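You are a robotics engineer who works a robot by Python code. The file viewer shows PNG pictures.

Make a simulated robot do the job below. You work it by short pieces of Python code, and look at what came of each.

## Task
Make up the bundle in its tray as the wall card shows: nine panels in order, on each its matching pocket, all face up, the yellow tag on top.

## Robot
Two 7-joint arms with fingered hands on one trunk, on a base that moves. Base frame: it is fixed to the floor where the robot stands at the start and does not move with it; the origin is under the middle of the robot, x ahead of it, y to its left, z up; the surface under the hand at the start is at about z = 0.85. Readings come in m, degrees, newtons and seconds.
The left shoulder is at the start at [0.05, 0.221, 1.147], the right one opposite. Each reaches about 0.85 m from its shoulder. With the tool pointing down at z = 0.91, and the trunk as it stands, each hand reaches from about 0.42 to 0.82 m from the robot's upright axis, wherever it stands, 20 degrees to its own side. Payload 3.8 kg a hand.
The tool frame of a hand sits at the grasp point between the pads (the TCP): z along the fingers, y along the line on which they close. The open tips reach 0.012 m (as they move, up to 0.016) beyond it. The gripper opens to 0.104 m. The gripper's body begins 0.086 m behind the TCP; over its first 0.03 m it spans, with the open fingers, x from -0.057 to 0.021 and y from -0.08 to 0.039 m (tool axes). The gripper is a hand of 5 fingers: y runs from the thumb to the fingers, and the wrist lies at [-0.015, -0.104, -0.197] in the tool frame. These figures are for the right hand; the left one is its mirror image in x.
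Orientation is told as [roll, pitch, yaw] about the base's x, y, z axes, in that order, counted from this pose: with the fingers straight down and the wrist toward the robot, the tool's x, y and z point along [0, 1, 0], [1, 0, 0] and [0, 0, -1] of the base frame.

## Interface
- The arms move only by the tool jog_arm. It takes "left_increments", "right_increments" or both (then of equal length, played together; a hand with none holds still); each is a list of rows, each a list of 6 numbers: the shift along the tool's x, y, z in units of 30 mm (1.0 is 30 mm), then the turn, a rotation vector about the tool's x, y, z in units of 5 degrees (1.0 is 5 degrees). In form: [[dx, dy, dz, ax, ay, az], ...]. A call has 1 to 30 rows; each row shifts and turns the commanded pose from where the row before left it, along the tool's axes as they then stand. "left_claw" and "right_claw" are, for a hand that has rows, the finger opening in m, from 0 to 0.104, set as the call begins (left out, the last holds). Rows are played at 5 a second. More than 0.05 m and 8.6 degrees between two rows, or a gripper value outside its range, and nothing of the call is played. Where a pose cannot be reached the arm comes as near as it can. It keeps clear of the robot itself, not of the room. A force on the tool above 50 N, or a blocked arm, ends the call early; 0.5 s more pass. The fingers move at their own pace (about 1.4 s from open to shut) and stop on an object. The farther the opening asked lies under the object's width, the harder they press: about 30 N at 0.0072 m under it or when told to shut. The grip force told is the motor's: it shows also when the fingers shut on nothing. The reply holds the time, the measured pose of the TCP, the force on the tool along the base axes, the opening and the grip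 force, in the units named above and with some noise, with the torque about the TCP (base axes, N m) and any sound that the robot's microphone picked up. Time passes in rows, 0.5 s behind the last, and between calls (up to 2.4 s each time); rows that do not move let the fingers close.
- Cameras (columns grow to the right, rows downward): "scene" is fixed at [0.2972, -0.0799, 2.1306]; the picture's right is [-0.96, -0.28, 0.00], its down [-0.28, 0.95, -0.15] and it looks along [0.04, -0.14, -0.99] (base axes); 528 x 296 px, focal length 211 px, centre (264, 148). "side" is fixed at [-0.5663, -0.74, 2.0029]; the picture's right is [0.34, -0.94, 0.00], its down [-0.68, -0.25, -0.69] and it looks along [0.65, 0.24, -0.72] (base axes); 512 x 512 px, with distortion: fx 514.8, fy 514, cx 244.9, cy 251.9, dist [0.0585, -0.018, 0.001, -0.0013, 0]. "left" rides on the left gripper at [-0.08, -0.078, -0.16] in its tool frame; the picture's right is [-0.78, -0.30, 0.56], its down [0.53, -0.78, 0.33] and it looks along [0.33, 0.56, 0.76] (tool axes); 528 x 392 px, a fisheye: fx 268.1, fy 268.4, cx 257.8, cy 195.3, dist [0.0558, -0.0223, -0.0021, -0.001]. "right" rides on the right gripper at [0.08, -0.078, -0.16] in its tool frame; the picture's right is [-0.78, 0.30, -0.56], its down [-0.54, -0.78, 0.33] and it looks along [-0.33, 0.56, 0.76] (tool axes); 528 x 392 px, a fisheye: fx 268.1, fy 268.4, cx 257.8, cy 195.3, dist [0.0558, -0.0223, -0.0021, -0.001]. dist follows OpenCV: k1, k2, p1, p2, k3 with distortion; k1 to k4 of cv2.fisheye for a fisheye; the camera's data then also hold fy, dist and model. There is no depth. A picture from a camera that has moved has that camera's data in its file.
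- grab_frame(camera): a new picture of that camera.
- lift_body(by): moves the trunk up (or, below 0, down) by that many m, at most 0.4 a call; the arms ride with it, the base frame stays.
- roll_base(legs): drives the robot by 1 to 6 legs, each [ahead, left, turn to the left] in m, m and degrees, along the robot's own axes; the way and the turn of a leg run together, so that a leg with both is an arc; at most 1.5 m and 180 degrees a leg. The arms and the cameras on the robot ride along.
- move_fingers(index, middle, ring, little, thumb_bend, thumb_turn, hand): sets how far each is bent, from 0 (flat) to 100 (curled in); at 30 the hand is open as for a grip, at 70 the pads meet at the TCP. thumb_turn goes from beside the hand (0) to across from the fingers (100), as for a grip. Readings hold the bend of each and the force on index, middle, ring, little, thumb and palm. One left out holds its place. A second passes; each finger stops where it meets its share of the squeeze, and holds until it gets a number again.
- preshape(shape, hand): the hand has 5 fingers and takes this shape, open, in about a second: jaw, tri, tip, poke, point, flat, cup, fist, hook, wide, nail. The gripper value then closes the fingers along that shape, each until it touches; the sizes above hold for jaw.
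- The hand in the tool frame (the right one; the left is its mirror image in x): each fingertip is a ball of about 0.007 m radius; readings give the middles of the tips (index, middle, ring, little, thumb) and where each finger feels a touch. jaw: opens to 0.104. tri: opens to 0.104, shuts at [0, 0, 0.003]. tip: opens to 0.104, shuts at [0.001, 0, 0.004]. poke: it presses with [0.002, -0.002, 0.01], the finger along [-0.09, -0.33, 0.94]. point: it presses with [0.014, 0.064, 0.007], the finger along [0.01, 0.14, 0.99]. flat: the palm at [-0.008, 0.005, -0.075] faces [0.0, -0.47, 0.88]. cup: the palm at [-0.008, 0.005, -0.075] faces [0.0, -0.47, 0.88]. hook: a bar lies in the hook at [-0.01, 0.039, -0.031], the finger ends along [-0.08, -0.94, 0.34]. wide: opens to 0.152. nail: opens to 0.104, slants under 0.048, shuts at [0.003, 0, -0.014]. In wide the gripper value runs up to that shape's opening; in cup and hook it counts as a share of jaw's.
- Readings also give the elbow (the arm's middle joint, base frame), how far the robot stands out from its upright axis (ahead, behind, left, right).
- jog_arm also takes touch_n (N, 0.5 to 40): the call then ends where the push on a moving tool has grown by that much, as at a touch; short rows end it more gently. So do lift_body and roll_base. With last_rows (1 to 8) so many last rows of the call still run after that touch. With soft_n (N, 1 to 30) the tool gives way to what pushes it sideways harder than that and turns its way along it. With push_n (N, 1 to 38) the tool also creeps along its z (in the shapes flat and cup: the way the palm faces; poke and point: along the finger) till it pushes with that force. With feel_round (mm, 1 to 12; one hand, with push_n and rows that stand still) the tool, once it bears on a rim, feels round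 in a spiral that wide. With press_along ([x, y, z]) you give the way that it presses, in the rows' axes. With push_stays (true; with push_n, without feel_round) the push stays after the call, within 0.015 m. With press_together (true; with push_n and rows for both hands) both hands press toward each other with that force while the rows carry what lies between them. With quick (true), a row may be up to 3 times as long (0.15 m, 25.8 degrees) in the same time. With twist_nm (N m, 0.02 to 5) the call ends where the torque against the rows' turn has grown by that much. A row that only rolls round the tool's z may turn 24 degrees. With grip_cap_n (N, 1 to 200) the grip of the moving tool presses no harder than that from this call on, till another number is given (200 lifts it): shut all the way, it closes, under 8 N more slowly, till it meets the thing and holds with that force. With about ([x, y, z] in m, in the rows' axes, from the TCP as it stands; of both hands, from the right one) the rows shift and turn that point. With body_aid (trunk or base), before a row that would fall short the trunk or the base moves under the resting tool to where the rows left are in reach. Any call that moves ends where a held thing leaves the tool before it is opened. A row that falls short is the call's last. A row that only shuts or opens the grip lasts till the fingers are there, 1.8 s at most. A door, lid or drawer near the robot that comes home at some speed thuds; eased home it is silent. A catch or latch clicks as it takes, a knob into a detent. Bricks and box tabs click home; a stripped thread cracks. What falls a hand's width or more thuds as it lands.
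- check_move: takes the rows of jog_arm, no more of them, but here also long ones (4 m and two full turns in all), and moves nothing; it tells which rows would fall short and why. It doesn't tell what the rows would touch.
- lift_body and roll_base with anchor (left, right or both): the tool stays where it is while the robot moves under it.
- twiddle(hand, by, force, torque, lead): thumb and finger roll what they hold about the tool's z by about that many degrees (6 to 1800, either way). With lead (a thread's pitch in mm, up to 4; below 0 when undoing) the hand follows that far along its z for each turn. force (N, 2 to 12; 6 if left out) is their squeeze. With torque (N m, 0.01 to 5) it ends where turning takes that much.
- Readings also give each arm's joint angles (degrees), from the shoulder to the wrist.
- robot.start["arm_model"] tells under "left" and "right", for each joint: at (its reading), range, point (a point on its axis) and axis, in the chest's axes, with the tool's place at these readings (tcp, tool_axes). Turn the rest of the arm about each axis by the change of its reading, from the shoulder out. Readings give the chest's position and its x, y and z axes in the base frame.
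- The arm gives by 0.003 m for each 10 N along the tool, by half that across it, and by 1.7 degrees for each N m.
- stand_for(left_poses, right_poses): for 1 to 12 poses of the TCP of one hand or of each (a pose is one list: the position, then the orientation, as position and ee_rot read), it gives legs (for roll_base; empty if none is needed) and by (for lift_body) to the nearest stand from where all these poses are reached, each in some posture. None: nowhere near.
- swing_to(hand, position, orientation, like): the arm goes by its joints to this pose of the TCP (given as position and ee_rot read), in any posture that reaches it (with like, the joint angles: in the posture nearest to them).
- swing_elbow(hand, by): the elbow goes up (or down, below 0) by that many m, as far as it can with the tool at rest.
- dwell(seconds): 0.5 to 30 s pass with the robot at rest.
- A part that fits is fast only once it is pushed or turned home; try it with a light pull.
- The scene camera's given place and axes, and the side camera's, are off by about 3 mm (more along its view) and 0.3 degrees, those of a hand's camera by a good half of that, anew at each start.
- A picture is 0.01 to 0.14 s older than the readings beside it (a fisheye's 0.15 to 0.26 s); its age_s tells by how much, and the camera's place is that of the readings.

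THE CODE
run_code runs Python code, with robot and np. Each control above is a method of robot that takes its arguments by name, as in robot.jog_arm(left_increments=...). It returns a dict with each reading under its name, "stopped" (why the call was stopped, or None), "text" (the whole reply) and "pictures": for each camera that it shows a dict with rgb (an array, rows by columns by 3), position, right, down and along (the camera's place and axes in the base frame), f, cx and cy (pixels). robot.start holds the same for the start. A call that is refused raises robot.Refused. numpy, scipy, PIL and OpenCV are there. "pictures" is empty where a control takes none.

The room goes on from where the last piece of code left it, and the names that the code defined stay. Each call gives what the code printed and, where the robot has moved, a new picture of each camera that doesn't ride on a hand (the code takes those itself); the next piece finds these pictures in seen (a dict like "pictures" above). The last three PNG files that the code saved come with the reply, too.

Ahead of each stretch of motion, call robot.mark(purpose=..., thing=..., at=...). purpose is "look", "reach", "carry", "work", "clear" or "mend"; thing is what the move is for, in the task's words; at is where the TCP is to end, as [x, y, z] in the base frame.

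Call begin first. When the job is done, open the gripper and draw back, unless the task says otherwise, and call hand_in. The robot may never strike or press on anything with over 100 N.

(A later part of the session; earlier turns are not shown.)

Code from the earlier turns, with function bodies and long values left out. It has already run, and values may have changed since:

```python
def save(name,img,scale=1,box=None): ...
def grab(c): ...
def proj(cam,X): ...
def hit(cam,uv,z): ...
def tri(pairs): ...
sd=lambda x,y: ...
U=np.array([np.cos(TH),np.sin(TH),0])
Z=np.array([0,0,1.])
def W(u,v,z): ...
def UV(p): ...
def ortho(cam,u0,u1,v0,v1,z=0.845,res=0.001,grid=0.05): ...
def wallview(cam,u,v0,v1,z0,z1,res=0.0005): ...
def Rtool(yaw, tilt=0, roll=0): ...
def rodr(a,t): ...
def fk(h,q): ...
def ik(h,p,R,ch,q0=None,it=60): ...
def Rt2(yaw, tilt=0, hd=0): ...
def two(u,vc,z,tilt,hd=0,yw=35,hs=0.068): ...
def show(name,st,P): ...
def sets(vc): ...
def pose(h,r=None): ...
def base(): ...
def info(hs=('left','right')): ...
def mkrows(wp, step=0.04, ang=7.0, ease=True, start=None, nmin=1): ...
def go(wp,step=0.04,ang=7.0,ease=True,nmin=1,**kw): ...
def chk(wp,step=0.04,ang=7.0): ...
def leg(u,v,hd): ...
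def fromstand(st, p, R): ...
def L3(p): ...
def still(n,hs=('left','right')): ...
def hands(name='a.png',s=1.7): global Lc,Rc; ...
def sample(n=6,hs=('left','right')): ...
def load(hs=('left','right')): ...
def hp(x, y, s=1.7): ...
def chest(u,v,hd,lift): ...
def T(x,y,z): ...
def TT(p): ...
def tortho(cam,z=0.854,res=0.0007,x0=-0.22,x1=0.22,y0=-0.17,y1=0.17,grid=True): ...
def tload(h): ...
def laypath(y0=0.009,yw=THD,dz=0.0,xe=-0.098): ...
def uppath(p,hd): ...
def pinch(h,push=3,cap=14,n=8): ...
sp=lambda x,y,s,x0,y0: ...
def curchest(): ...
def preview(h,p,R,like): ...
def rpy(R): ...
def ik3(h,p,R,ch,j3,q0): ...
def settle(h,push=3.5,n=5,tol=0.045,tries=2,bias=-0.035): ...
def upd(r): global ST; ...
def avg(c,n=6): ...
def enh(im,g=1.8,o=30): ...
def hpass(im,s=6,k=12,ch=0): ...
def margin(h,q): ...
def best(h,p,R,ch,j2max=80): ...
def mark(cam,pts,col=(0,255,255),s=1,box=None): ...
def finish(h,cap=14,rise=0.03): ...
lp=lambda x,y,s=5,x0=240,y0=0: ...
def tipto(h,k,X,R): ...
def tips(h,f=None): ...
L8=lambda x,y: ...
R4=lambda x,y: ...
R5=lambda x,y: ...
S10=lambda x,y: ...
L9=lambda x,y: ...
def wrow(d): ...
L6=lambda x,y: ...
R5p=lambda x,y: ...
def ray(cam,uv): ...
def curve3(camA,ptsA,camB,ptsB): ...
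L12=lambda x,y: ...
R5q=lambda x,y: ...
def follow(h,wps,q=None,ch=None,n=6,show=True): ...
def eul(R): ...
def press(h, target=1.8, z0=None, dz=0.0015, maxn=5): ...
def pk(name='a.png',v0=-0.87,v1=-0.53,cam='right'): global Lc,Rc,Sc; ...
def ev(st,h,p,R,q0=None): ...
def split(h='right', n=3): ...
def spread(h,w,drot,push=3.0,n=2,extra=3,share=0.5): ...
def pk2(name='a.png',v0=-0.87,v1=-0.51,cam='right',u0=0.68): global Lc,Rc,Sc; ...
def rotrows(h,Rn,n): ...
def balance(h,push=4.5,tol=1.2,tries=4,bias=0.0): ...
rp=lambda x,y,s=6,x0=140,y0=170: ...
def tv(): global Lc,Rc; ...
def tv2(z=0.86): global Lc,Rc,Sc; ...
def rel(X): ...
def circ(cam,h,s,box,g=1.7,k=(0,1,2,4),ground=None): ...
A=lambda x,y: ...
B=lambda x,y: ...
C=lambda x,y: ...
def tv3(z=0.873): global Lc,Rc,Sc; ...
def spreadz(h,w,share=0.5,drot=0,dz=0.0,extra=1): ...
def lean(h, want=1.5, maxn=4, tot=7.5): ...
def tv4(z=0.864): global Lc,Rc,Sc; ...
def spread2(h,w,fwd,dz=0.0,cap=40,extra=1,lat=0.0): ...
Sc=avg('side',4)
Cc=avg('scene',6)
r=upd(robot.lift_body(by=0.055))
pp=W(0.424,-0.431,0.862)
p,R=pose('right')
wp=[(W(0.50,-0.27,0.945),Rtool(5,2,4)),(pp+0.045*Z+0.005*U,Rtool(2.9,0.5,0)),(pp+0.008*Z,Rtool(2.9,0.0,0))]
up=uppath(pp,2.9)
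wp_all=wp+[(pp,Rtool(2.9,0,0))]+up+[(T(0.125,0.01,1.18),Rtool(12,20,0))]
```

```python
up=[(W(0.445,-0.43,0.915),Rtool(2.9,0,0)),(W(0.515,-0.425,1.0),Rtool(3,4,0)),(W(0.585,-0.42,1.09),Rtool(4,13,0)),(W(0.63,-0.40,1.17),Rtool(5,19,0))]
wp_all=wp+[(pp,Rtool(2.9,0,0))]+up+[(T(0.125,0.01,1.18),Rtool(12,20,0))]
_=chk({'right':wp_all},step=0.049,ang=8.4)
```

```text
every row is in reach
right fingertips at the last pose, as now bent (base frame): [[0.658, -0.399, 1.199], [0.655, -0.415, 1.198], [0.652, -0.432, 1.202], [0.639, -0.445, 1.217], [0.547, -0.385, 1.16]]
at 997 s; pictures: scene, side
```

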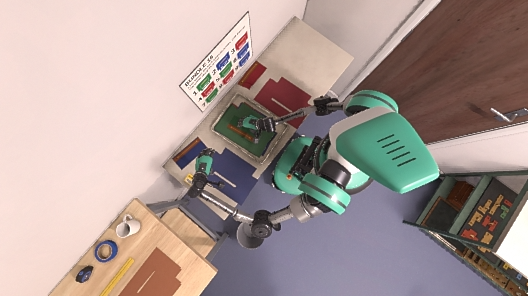

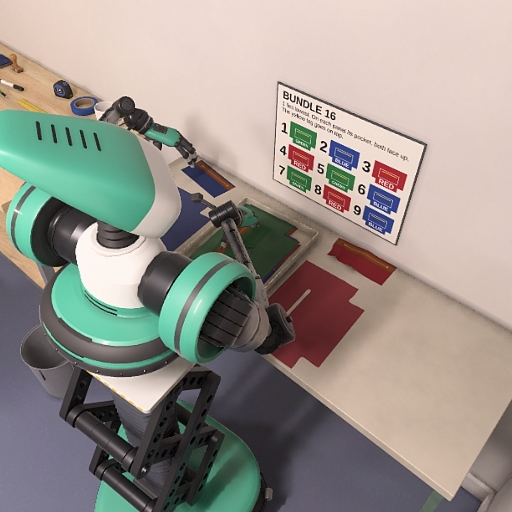

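```python
upR=up
robot.mark(purpose="reach",thing="red panel 8",at=list(map(float,pp)))
r=go({'right':wp},right_claw=0.088,grip_cap_n=200)
print(r['stopped']); info(); hands('a.png'); 
Sc=avg('side',3);Lc=avg('left',3)
save('b.png',enh(np.hstack([tortho(Sc,0.877),tortho(Lc,0.877)]),1.7,0))
```

```text
None
t 999.6 base [ 0.088 -0.272  6.6  ] chest [-0.0397, -0.2831, 1.2697] [0.962, -0.2706, -0.0376]
left uvz [0.5704 0.1283 1.043 ] rot [ -0.1  -8.3 -53.5] F [-0.6, -0.4, 0.9] w 0.0967 g 0.1 ff [0.1, 0.1, 0.0, 0.0, 0.0, 0.0] q [ 40  54 -17  79  94 -82 -56] el [0.19 0.19 1.14]
right uvz [ 0.4256 -0.4328  0.8727] rot [0.2 0.3 3. ] F [0.2, 0.1, -0.9] w 0.0867 g 0.1 ff [0.0, 0.0, 0.1, 0.0, 0.0, 0.1] q [ -9  60 -33 139   5 -71  66] el [ 0.16 -0.73  1.1 ]
at 1002 s; pictures: scene, side, a.png, b.png
```

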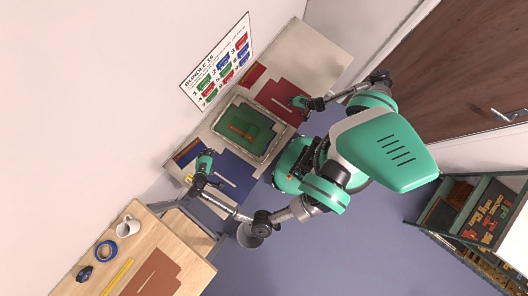

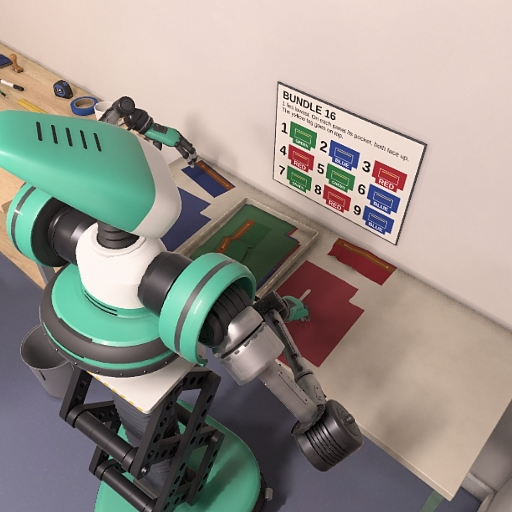

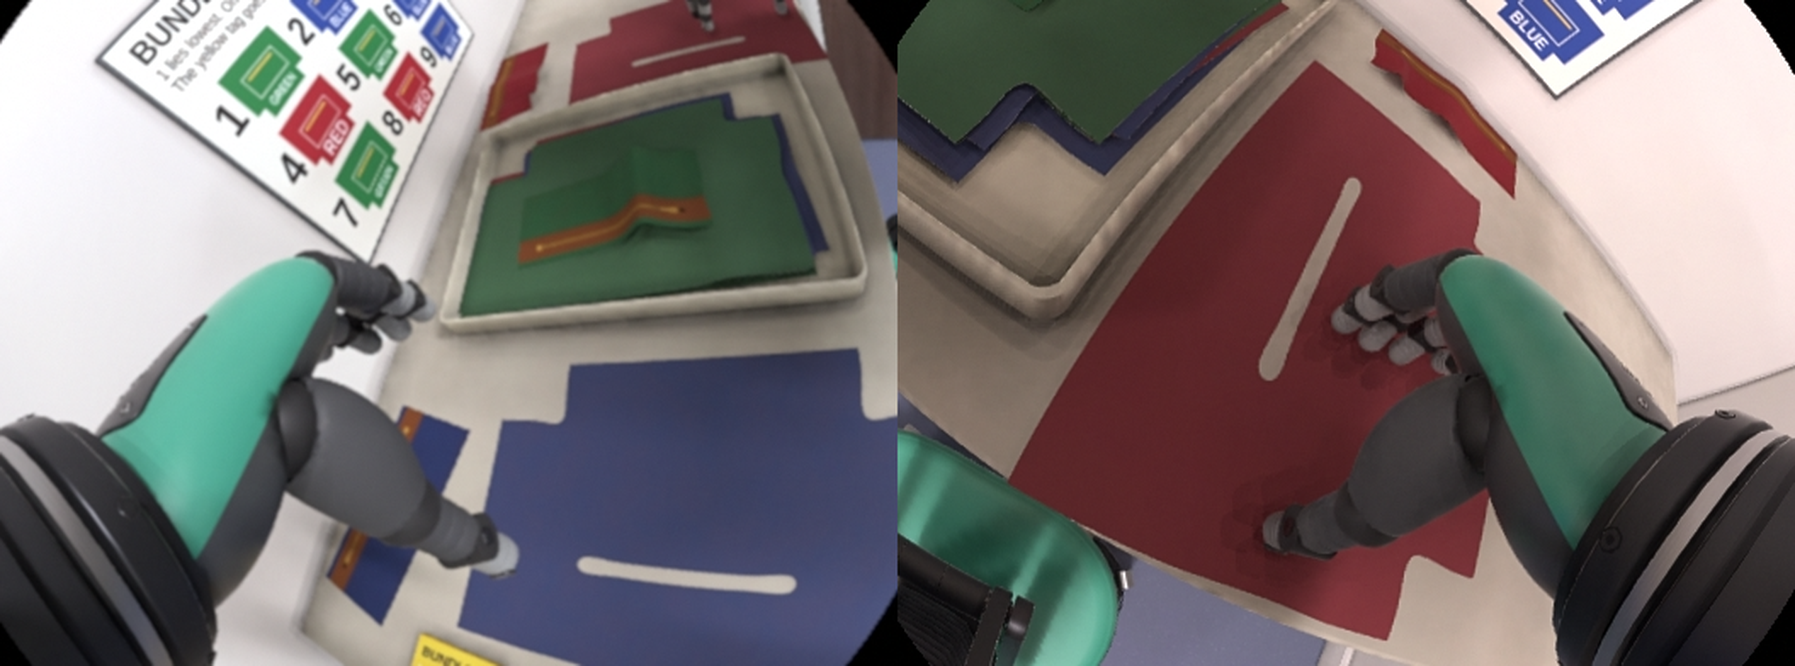

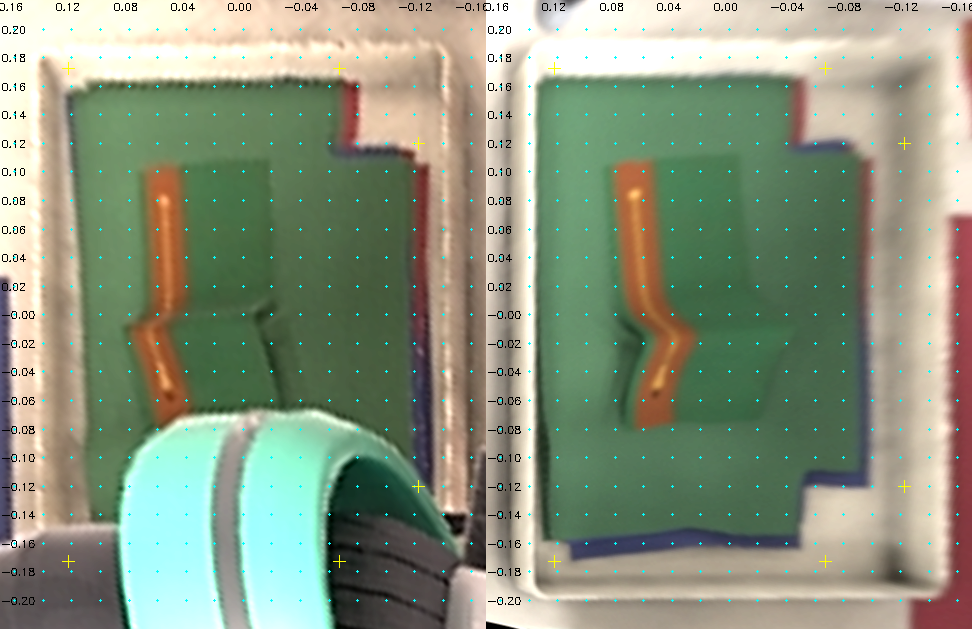

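```python
press('right',3.5,z0=0.8615)
split('right'); info(('right',))
```

```text
press z 0.8624 F 2.53 tx -0.127
  F 2.53 tx -0.127 thumb 0.03 fingers 2.50 Fuv [0.35 0.41] w 0.0868 tips [[np.float64(0.4759), np.float64(-0.4389), np.float64(0.8588)], [np.float64(0.4765), np.float64(-0.4567), np.float64(0.8621)], [np.float64(0.3724), np.float64(-0.4352), np.float64(0.8592)]]
t 1005.0 base [ 0.088 -0.272  6.6  ] chest [-0.0399, -0.2829, 1.2697] [0.962, -0.2705, -0.0375]
right uvz [ 0.424  -0.4317  0.8624] rot [0.2 0.  3. ] F [-0.9, 0.3, 2.6] w 0.0868 g 0.1 ff [0.0, 0.1, 0.0, 0.0, 0.0, 0.0] q [ -9  59 -34 137   3 -70  66] el [ 0.15 -0.73  1.1 ]
at 1005 s; pictures: scene, side
```

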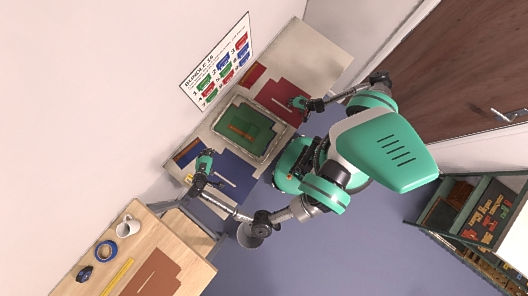

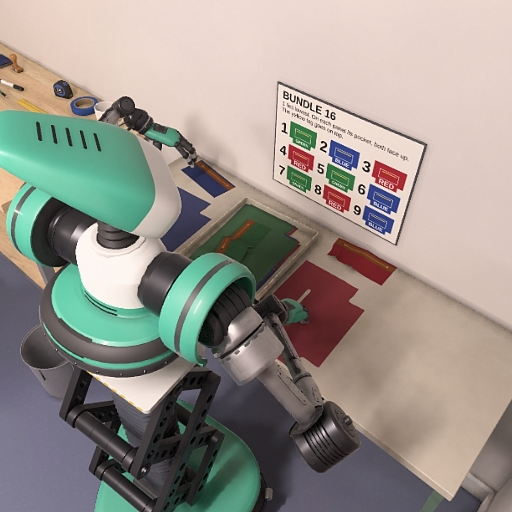

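```python
r=upd(robot.jog_arm(right_increments=[[0,0,0.0012/0.03,-0.05,0,0]]))
th,fi=split('right'); info(('right',))
```

```text
F 4.30 tx -0.244 thumb -0.22 fingers 4.52 Fuv [-0.22  0.02] w 0.0864 tips [[np.float64(0.4776), np.float64(-0.4382), np.float64(0.8591)], [np.float64(0.4783), np.float64(-0.456), np.float64(0.8625)], [np.float64(0.3741), np.float64(-0.4347), np.float64(0.8588)]]
t 1007.6 base [ 0.088 -0.272  6.6  ] chest [-0.04, -0.2828, 1.2697] [0.962, -0.2706, -0.0374]
right uvz [ 0.4257 -0.4311  0.8624] rot [ 0.1 -0.4  3.1] F [-0.2, 0.1, 4.3] w 0.0864 g 0.0 ff [0.0, 0.0, 0.0, 0.1, 0.1, 0.1] q [ -9  58 -34 137   2 -69  66] el [ 0.15 -0.73  1.1 ]
at 1008 s; pictures: scene, side
```

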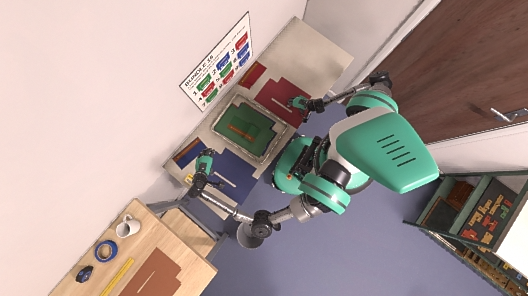

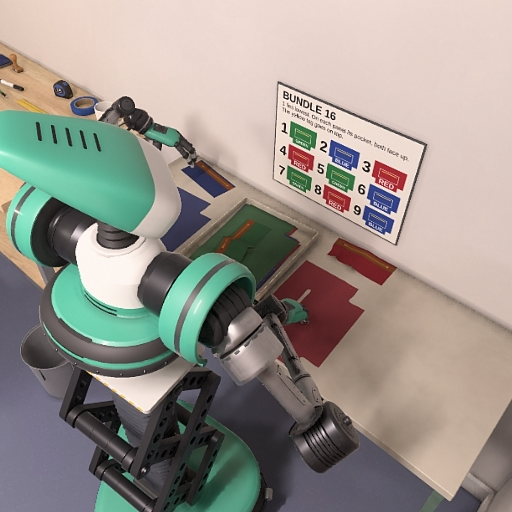

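```python
r=upd(robot.jog_arm(right_increments=[[0,0,0.00036/0.03,-0.08,0,0]]))
th,fi=split('right'); info(('right',))
```

```text
F 5.50 tx 0.101 thumb 3.71 fingers 1.79 Fuv [-0.89 -0.47] w 0.0866 tips [[np.float64(0.4773), np.float64(-0.4383), np.float64(0.8592)], [np.float64(0.4779), np.float64(-0.4561), np.float64(0.8627)], [np.float64(0.3738), np.float64(-0.4346), np.float64(0.8584)]]
t 1010.1 base [ 0.088 -0.272  6.6  ] chest [-0.0401, -0.2828, 1.2697] [0.962, -0.2706, -0.0372]
right uvz [ 0.4254 -0.4311  0.8622] rot [-0.1 -0.7  3. ] F [-1.0, -0.1, 5.5] w 0.0866 g 0.1 ff [0.0, 0.1, 0.1, 0.1, 0.0, 0.1] q [-10  58 -34 137   1 -69  67] el [ 0.15 -0.73  1.1 ]
at 1010 s; pictures: scene, side
```

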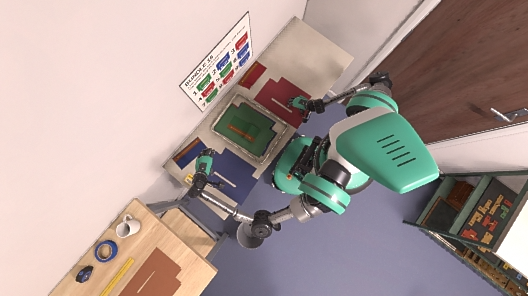

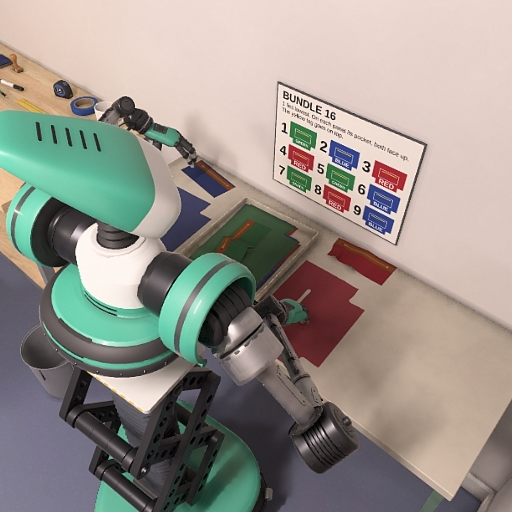

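```python
r=upd(robot.jog_arm(right_increments=[[0,0,0,0.06,0,0]]))
th,fi=split('right'); info(('right',))
if fi>3.3 and 0.2<th<2.0:
    robot.mark(purpose="work",thing="pinch up red panel 8",at=list(map(float,pose('right')[0])))
    r=upd(robot.jog_arm(right_increments=[[0]*6]*2,right_claw=0.058))
    split('right'); hands('a.png')
```

```text
F 4.30 tx -0.166 thumb 0.63 fingers 3.67 Fuv [-0.11 -0.26] w 0.0864 tips [[np.float64(0.4799), np.float64(-0.4387), np.float64(0.8588)], [np.float64(0.4775), np.float64(-0.4549), np.float64(0.8623)], [np.float64(0.3755), np.float64(-0.4338), np.float64(0.8593)]]
t 1013.1 base [ 0.088 -0.272  6.6  ] chest [-0.0401, -0.2826, 1.2697] [0.962, -0.2705, -0.0372]
right uvz [ 0.4255 -0.4309  0.8625] rot [ 0.1 -0.7  2.9] F [-0.2, -0.2, 4.3] w 0.0864 g 0.1 ff [0.0, 0.0, 0.0, 0.0, 0.0, 0.0] q [ -9  58 -34 137   2 -69  66] el [ 0.15 -0.73  1.1 ]
  F 5.18 tx 0.018 thumb 2.88 fingers 2.30 Fuv [0.43 0.2 ] w 0.0599 tips [[np.float64(0.4648), np.float64(-0.4406), np.float64(0.8597)], [np.float64(0.463), np.float64(-0.4569), np.float64(0.8639)], [np.float64(0.3879), np.float64(-0.4331), np.float64(0.8604)]]
at 1015 s; pictures: scene, side, a.png
```

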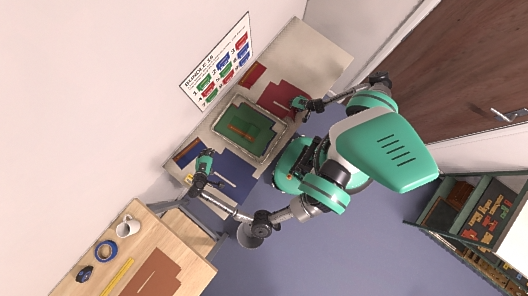

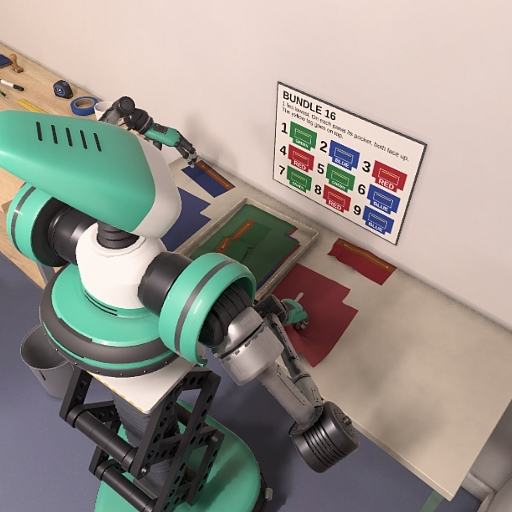

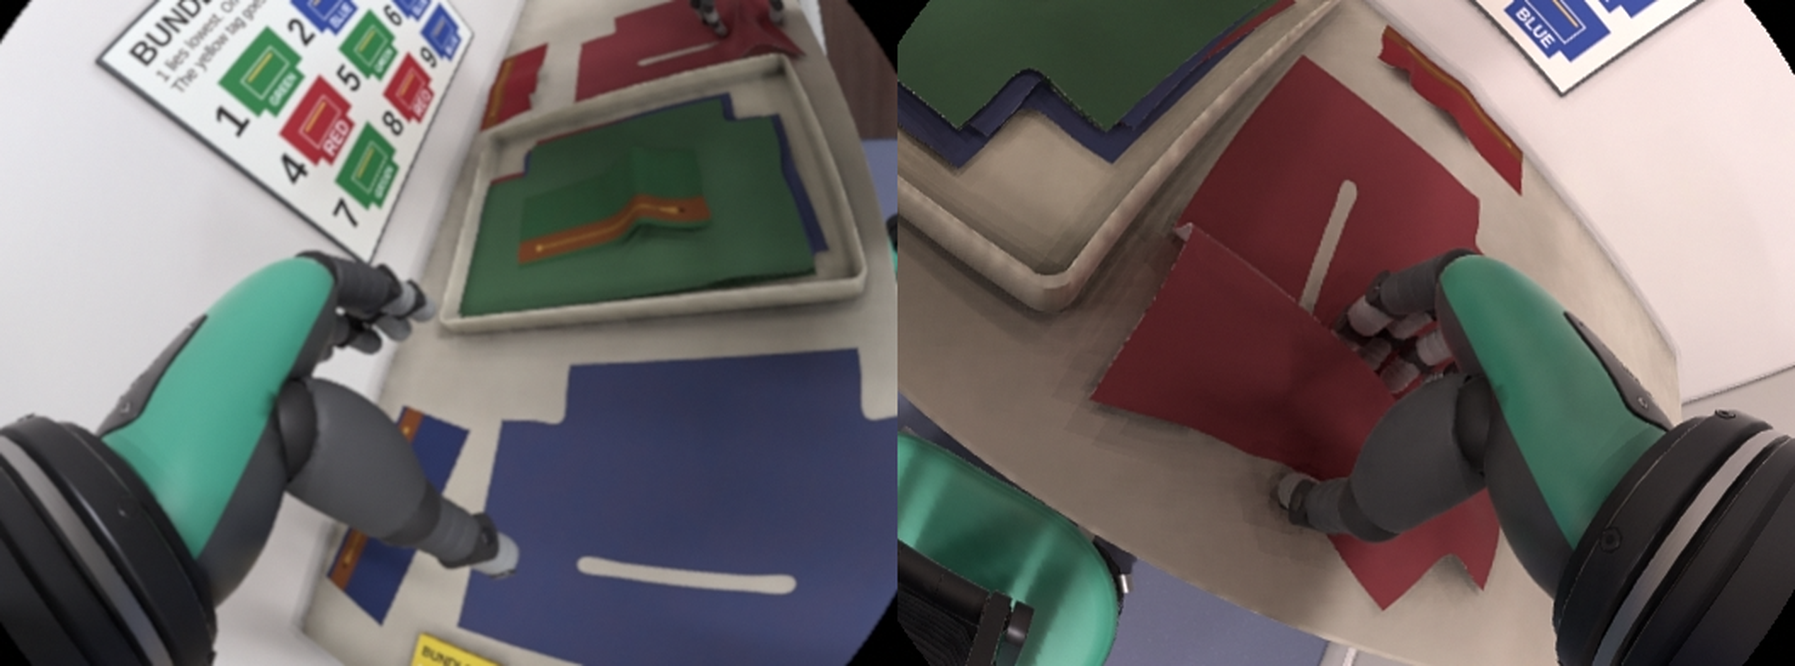

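```python
Rc=avg('right',4); Lc=avg('left',4)
save('a.png',enh(Rc['rgb'],2.2,10),5,(100,110,360,370))
save('b.png',enh(Lc['rgb'],1.8,10),10,(380,0,490,50))
print([t.round(4) for t in tips('right')])
```

```text
[array([ 0.4591, -0.4239,  0.86  ]), array([ 0.4648, -0.4406,  0.8597]), array([ 0.463 , -0.4569,  0.8639]), array([ 0.4644, -0.4716,  0.8757]), array([ 0.3879, -0.4331,  0.8604])]
at 1017 s; pictures: a.png, b.png
```

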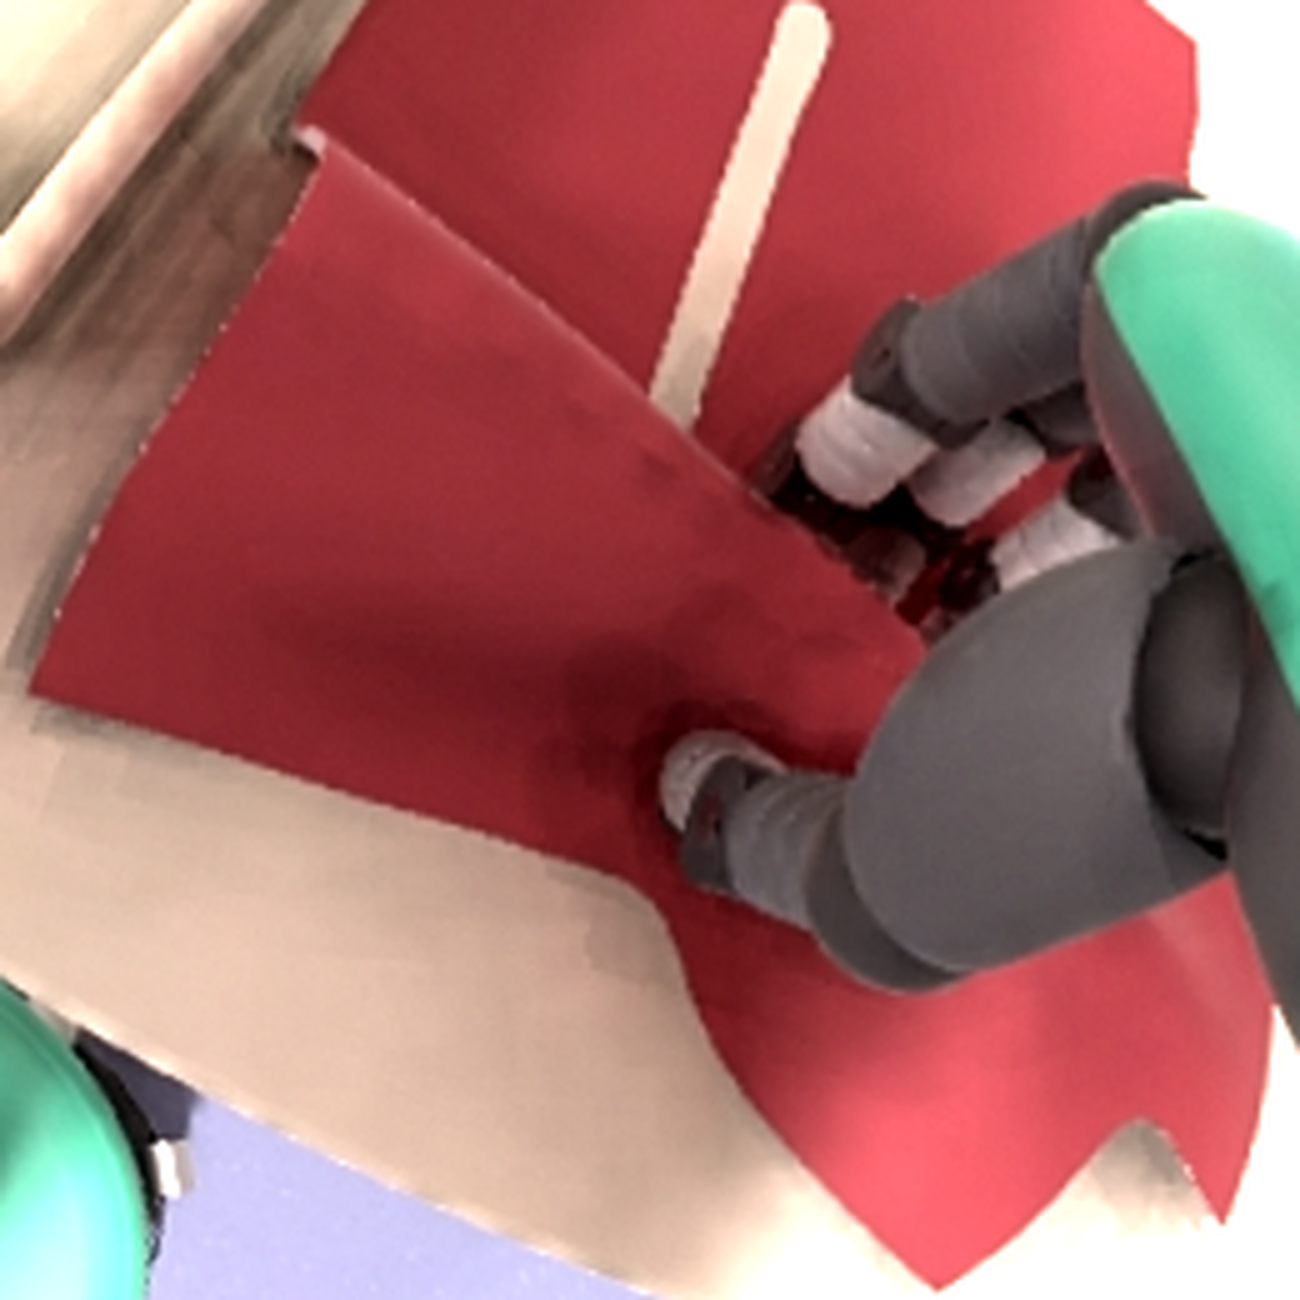

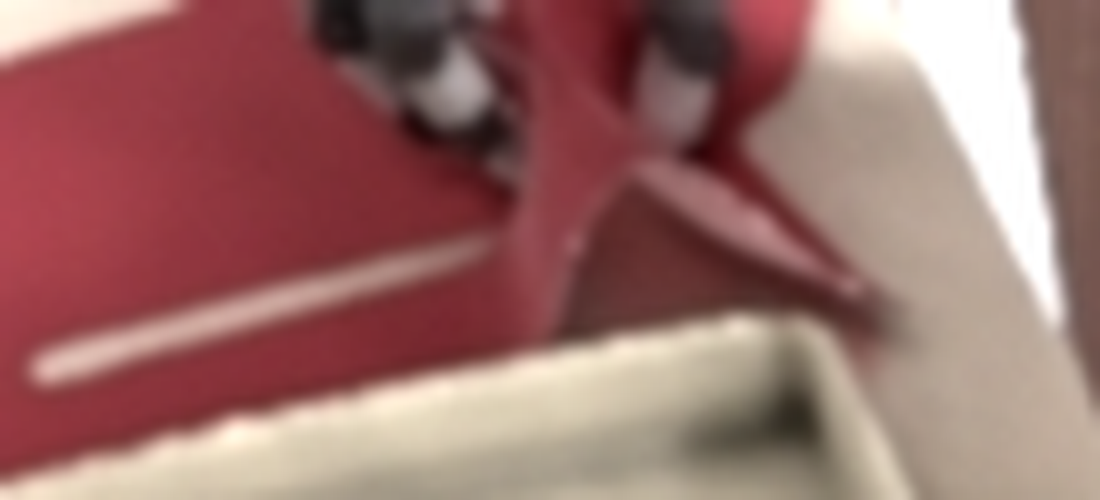

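```python
finish('right',cap=11)
info(('right',)); hands('a.png')
```

```text
w 0.0086 10.8 [ 3.699 -0.   ]
t 1021.4 base [ 0.088 -0.272  6.6  ] chest [-0.04, -0.283, 1.2697] [0.962, -0.2706, -0.0374]
right uvz [ 0.4243 -0.4317  0.8611] rot [ 0.2 -0.1  2.8] F [0.2, 0.1, 3.7] w 0.0086 g 10.8 ff [0.0, 0.0, 0.0, 0.1, 0.1, 0.0] q [ -9  58 -34 137   2 -70  66] el [ 0.15 -0.73  1.1 ]
at 1022 s; pictures: scene, side, a.png
```

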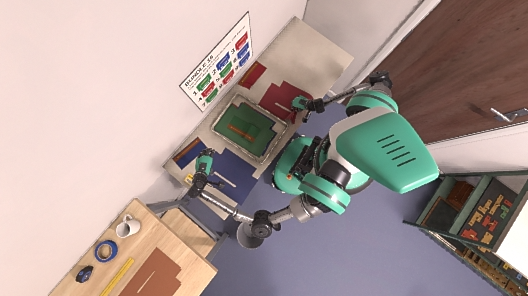

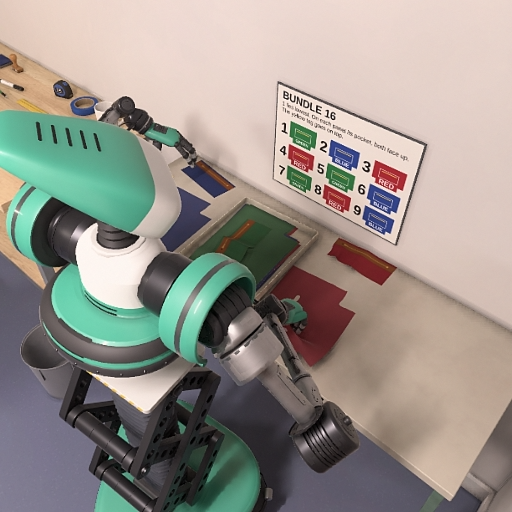

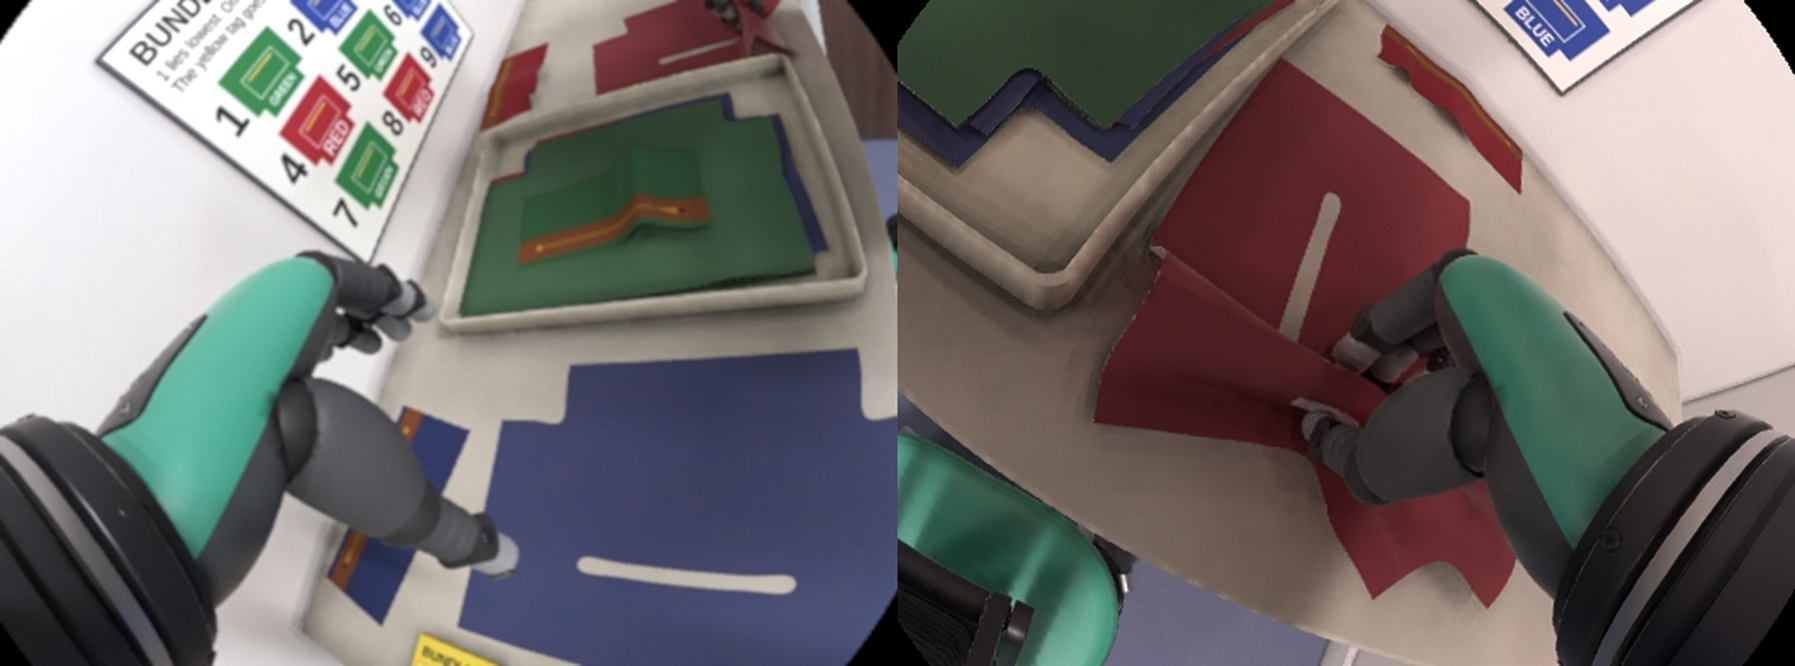

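```python
p,R=pose('right')
robot.mark(purpose="carry",thing="red panel 8 into the tray",at=list(map(float,T(0.125,0.01,1.18))))
wp=[(p+0.012*Z,R)]+upR[:3]
r=go({'right':wp},step=0.025,ang=4)
print(r['stopped']); info(('right',)); hands('a.png')
```

```text
None
t 1025.1 base [ 0.088 -0.272  6.6  ] chest [-0.0405, -0.2833, 1.2701] [0.962, -0.2706, -0.0372]
right uvz [ 0.5857 -0.4183  1.0893] rot [ -0.1 -13.2   3.9] F [-0.2, 0.6, -0.1] w 0.0029 g 11.1 ff [0.0, 0.0, 0.0, 0.0, 0.1, 0.0] q [ 31  47 -25 132  26 -89  46] el [ 0.28 -0.68  1.1 ]
at 1025 s; pictures: scene, side, a.png
```

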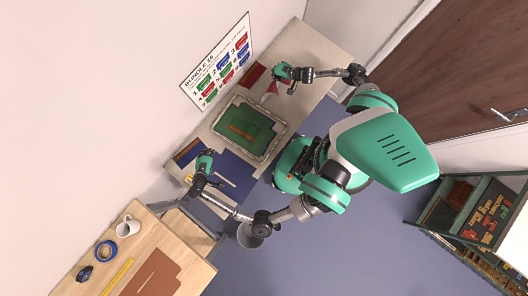

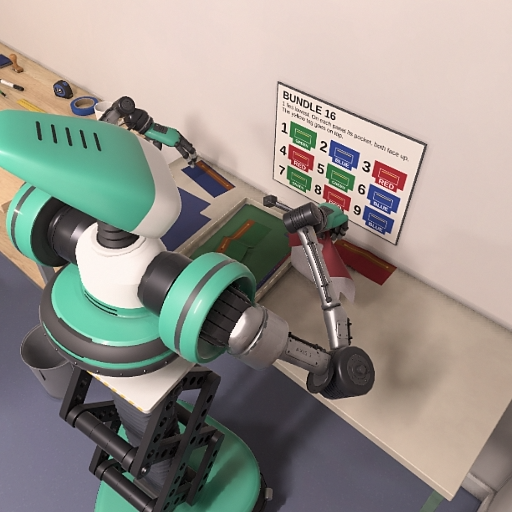

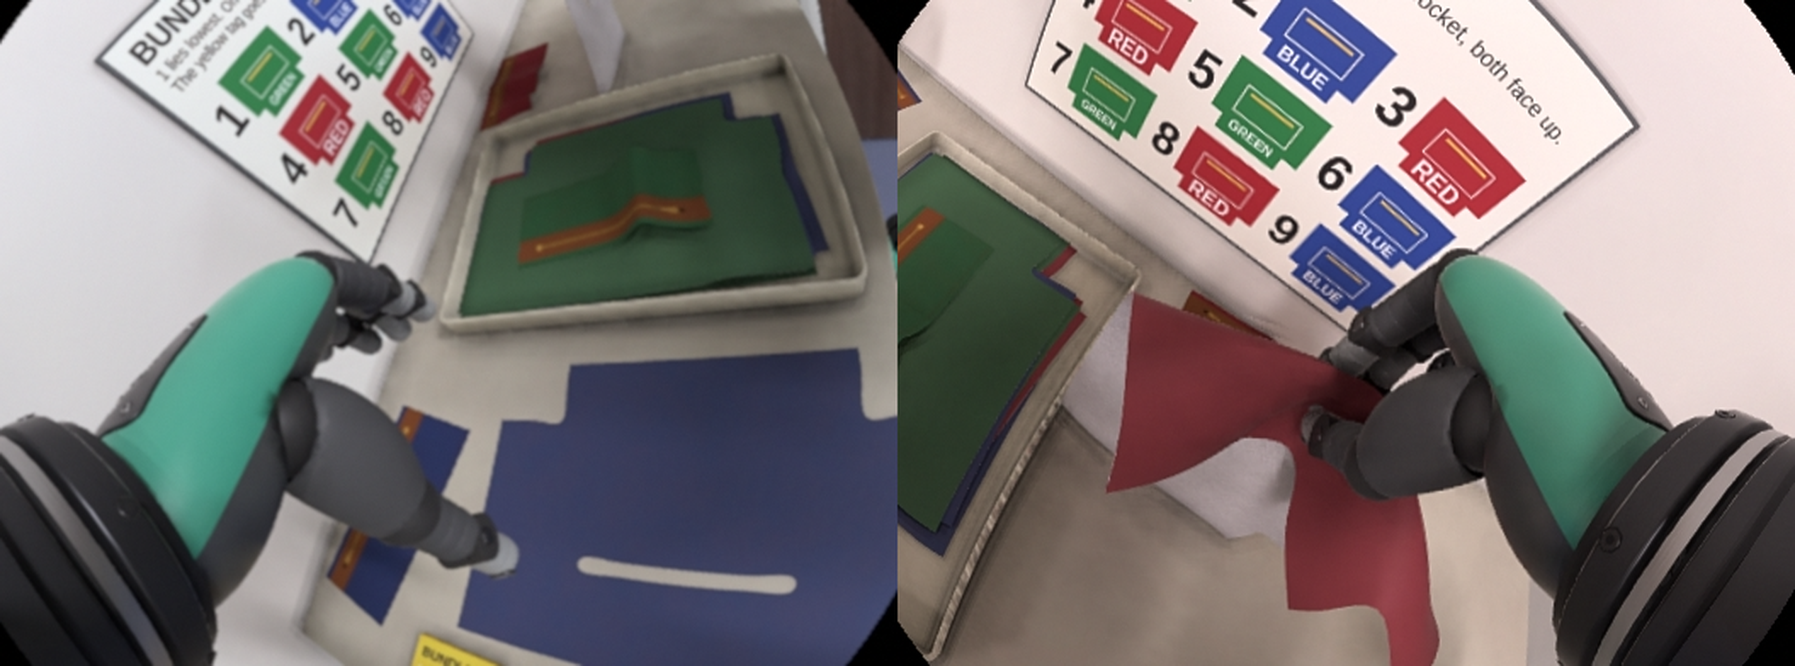

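```python
wp=[(W(0.635,-0.39,1.17),Rtool(5,19,0)),(T(0.125,0.01,1.18),Rtool(12,20,0))]
r=go({'right':wp},step=0.025,ang=4)
print(r['stopped']); info(('right',)); 
Lc=avg('left',3);Rc=avg('right',3);Sc=avg('side',3)
save('a.png',np.hstack([Lc['rgb'],Rc['rgb']]),1.7)
save('b.png',enh(Sc['rgb'],1.5,0),5,(190,130,350,310))
```

```text
None
t 1031.4 base [ 0.088 -0.272  6.6  ] chest [-0.0404, -0.2832, 1.2702] [0.962, -0.2706, -0.0372]
right uvz [ 0.7008 -0.1354  1.1792] rot [ -0.1 -19.8  12.5] F [-0.2, 0.6, -0.8] w 0.0029 g 10.8 ff [0.0, 0.0, 0.1, 0.0, 0.0, 0.0] q [ 69   1 -49  80  12 -82  44] el [ 0.41 -0.44  1.17]
at 1033 s; pictures: scene, side, a.png, b.png
```

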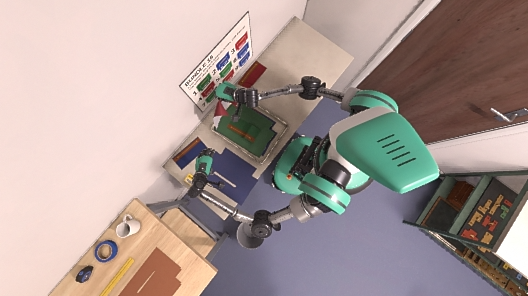

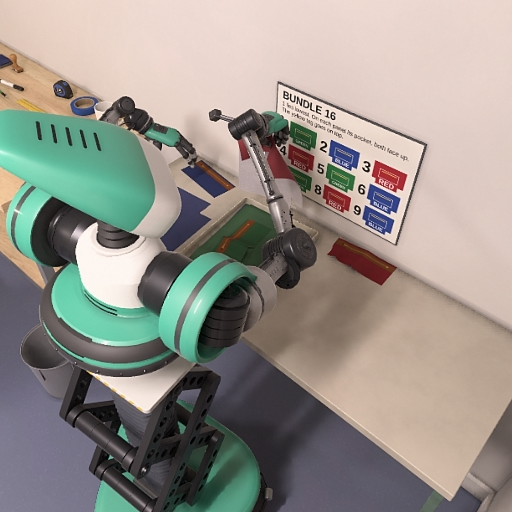

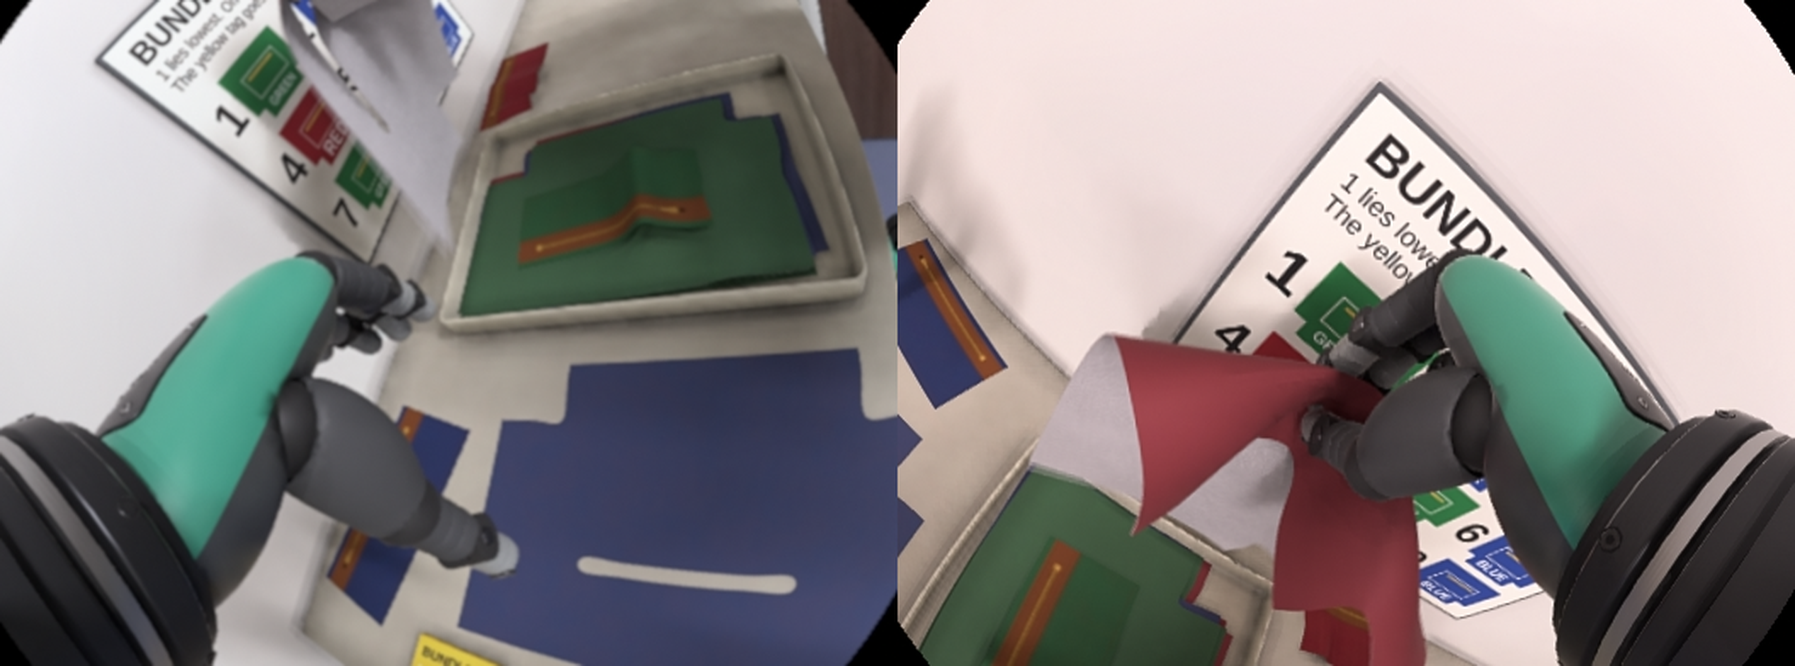

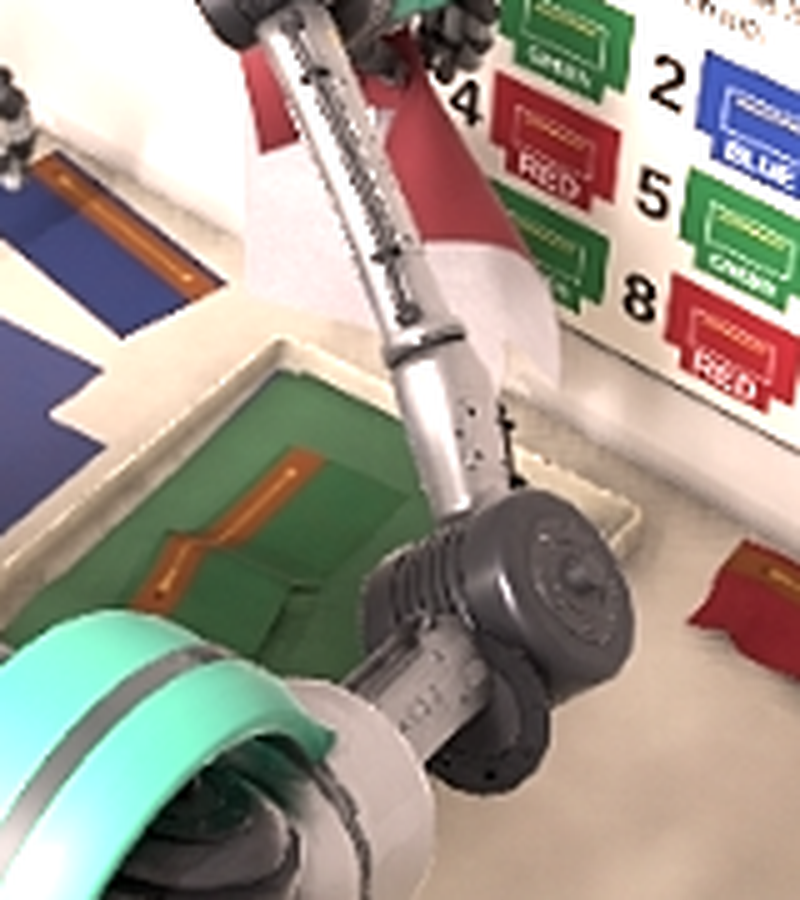

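```python
A=tri([hp(447,250),hp(1030,466),sp(247,297,5,190,130)]); print(TT(A[0]),A[1])
B=tri([hp(462,142),hp(1228,550)]); print(TT(B[0]),B[1],np.linalg.norm(A[0]-B[0]))
print(TT(pose('right')[0]))
save('a.png',enh(Lc['rgb'],1.6,20),7,(200,20,310,170))
```

```text
[0.11859657 0.12032578 0.96294283] [array([ 0.6, -0.4]), array([-0.4, -1.1]), array([0.1, 0.1])]
[ 0.16409713 -0.05347544  0.94259979] [array([-0.5,  0.2]), array([-0. ,  0.7])] 0.18080654926336218
[0.12208091 0.01265373 1.1792    ]
at 1033 s; pictures: a.png
```

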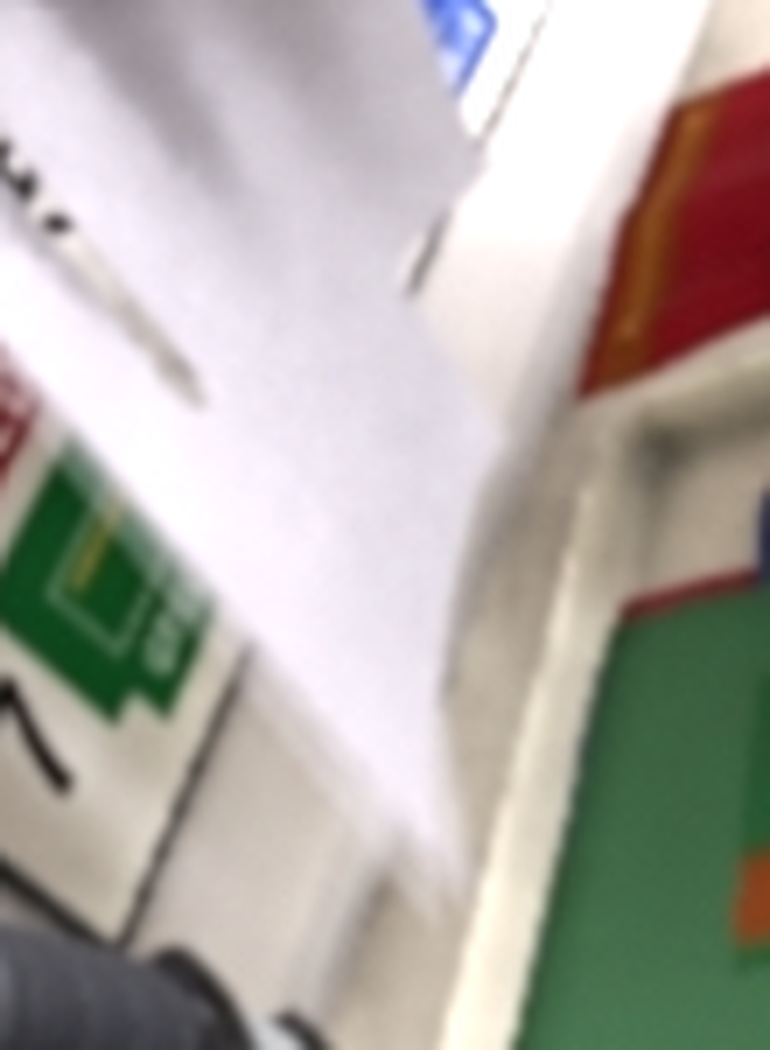

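```python
robot.mark(purpose="carry",thing="red panel 8 into the tray",at=list(map(float,T(-0.047,0.014,0.888))))
wp=[(T(0.141,0.012,1.135),Rtool(1,20,0))]
r=go({'right':wp},step=0.012,ang=3)
print(r['stopped']); info(('right',)); 
Lc=avg('left',3);Rc=avg('right',3);Sc=avg('side',3)
save('a.png',np.hstack([Lc['rgb'],Rc['rgb']]),1.7)
save('b.png',enh(Lc['rgb'],1.6,20),6,(220,30,360,200))
```

```text
None
t 1034.4 base [ 0.088 -0.272  6.6  ] chest [-0.0406, -0.2833, 1.2704] [0.962, -0.2706, -0.0369]
right uvz [ 0.7233 -0.1364  1.1353] rot [  0.  -20.1   0.7] F [-0.5, 0.4, -0.6] w 0.0029 g 10.5 ff [0.1, 0.0, 0.0, 0.0, 0.1, 0.0] q [ 72  -1 -58  70   8 -82  59] el [ 0.41 -0.43  1.18]
at 1036 s; pictures: scene, side, a.png, b.png
```

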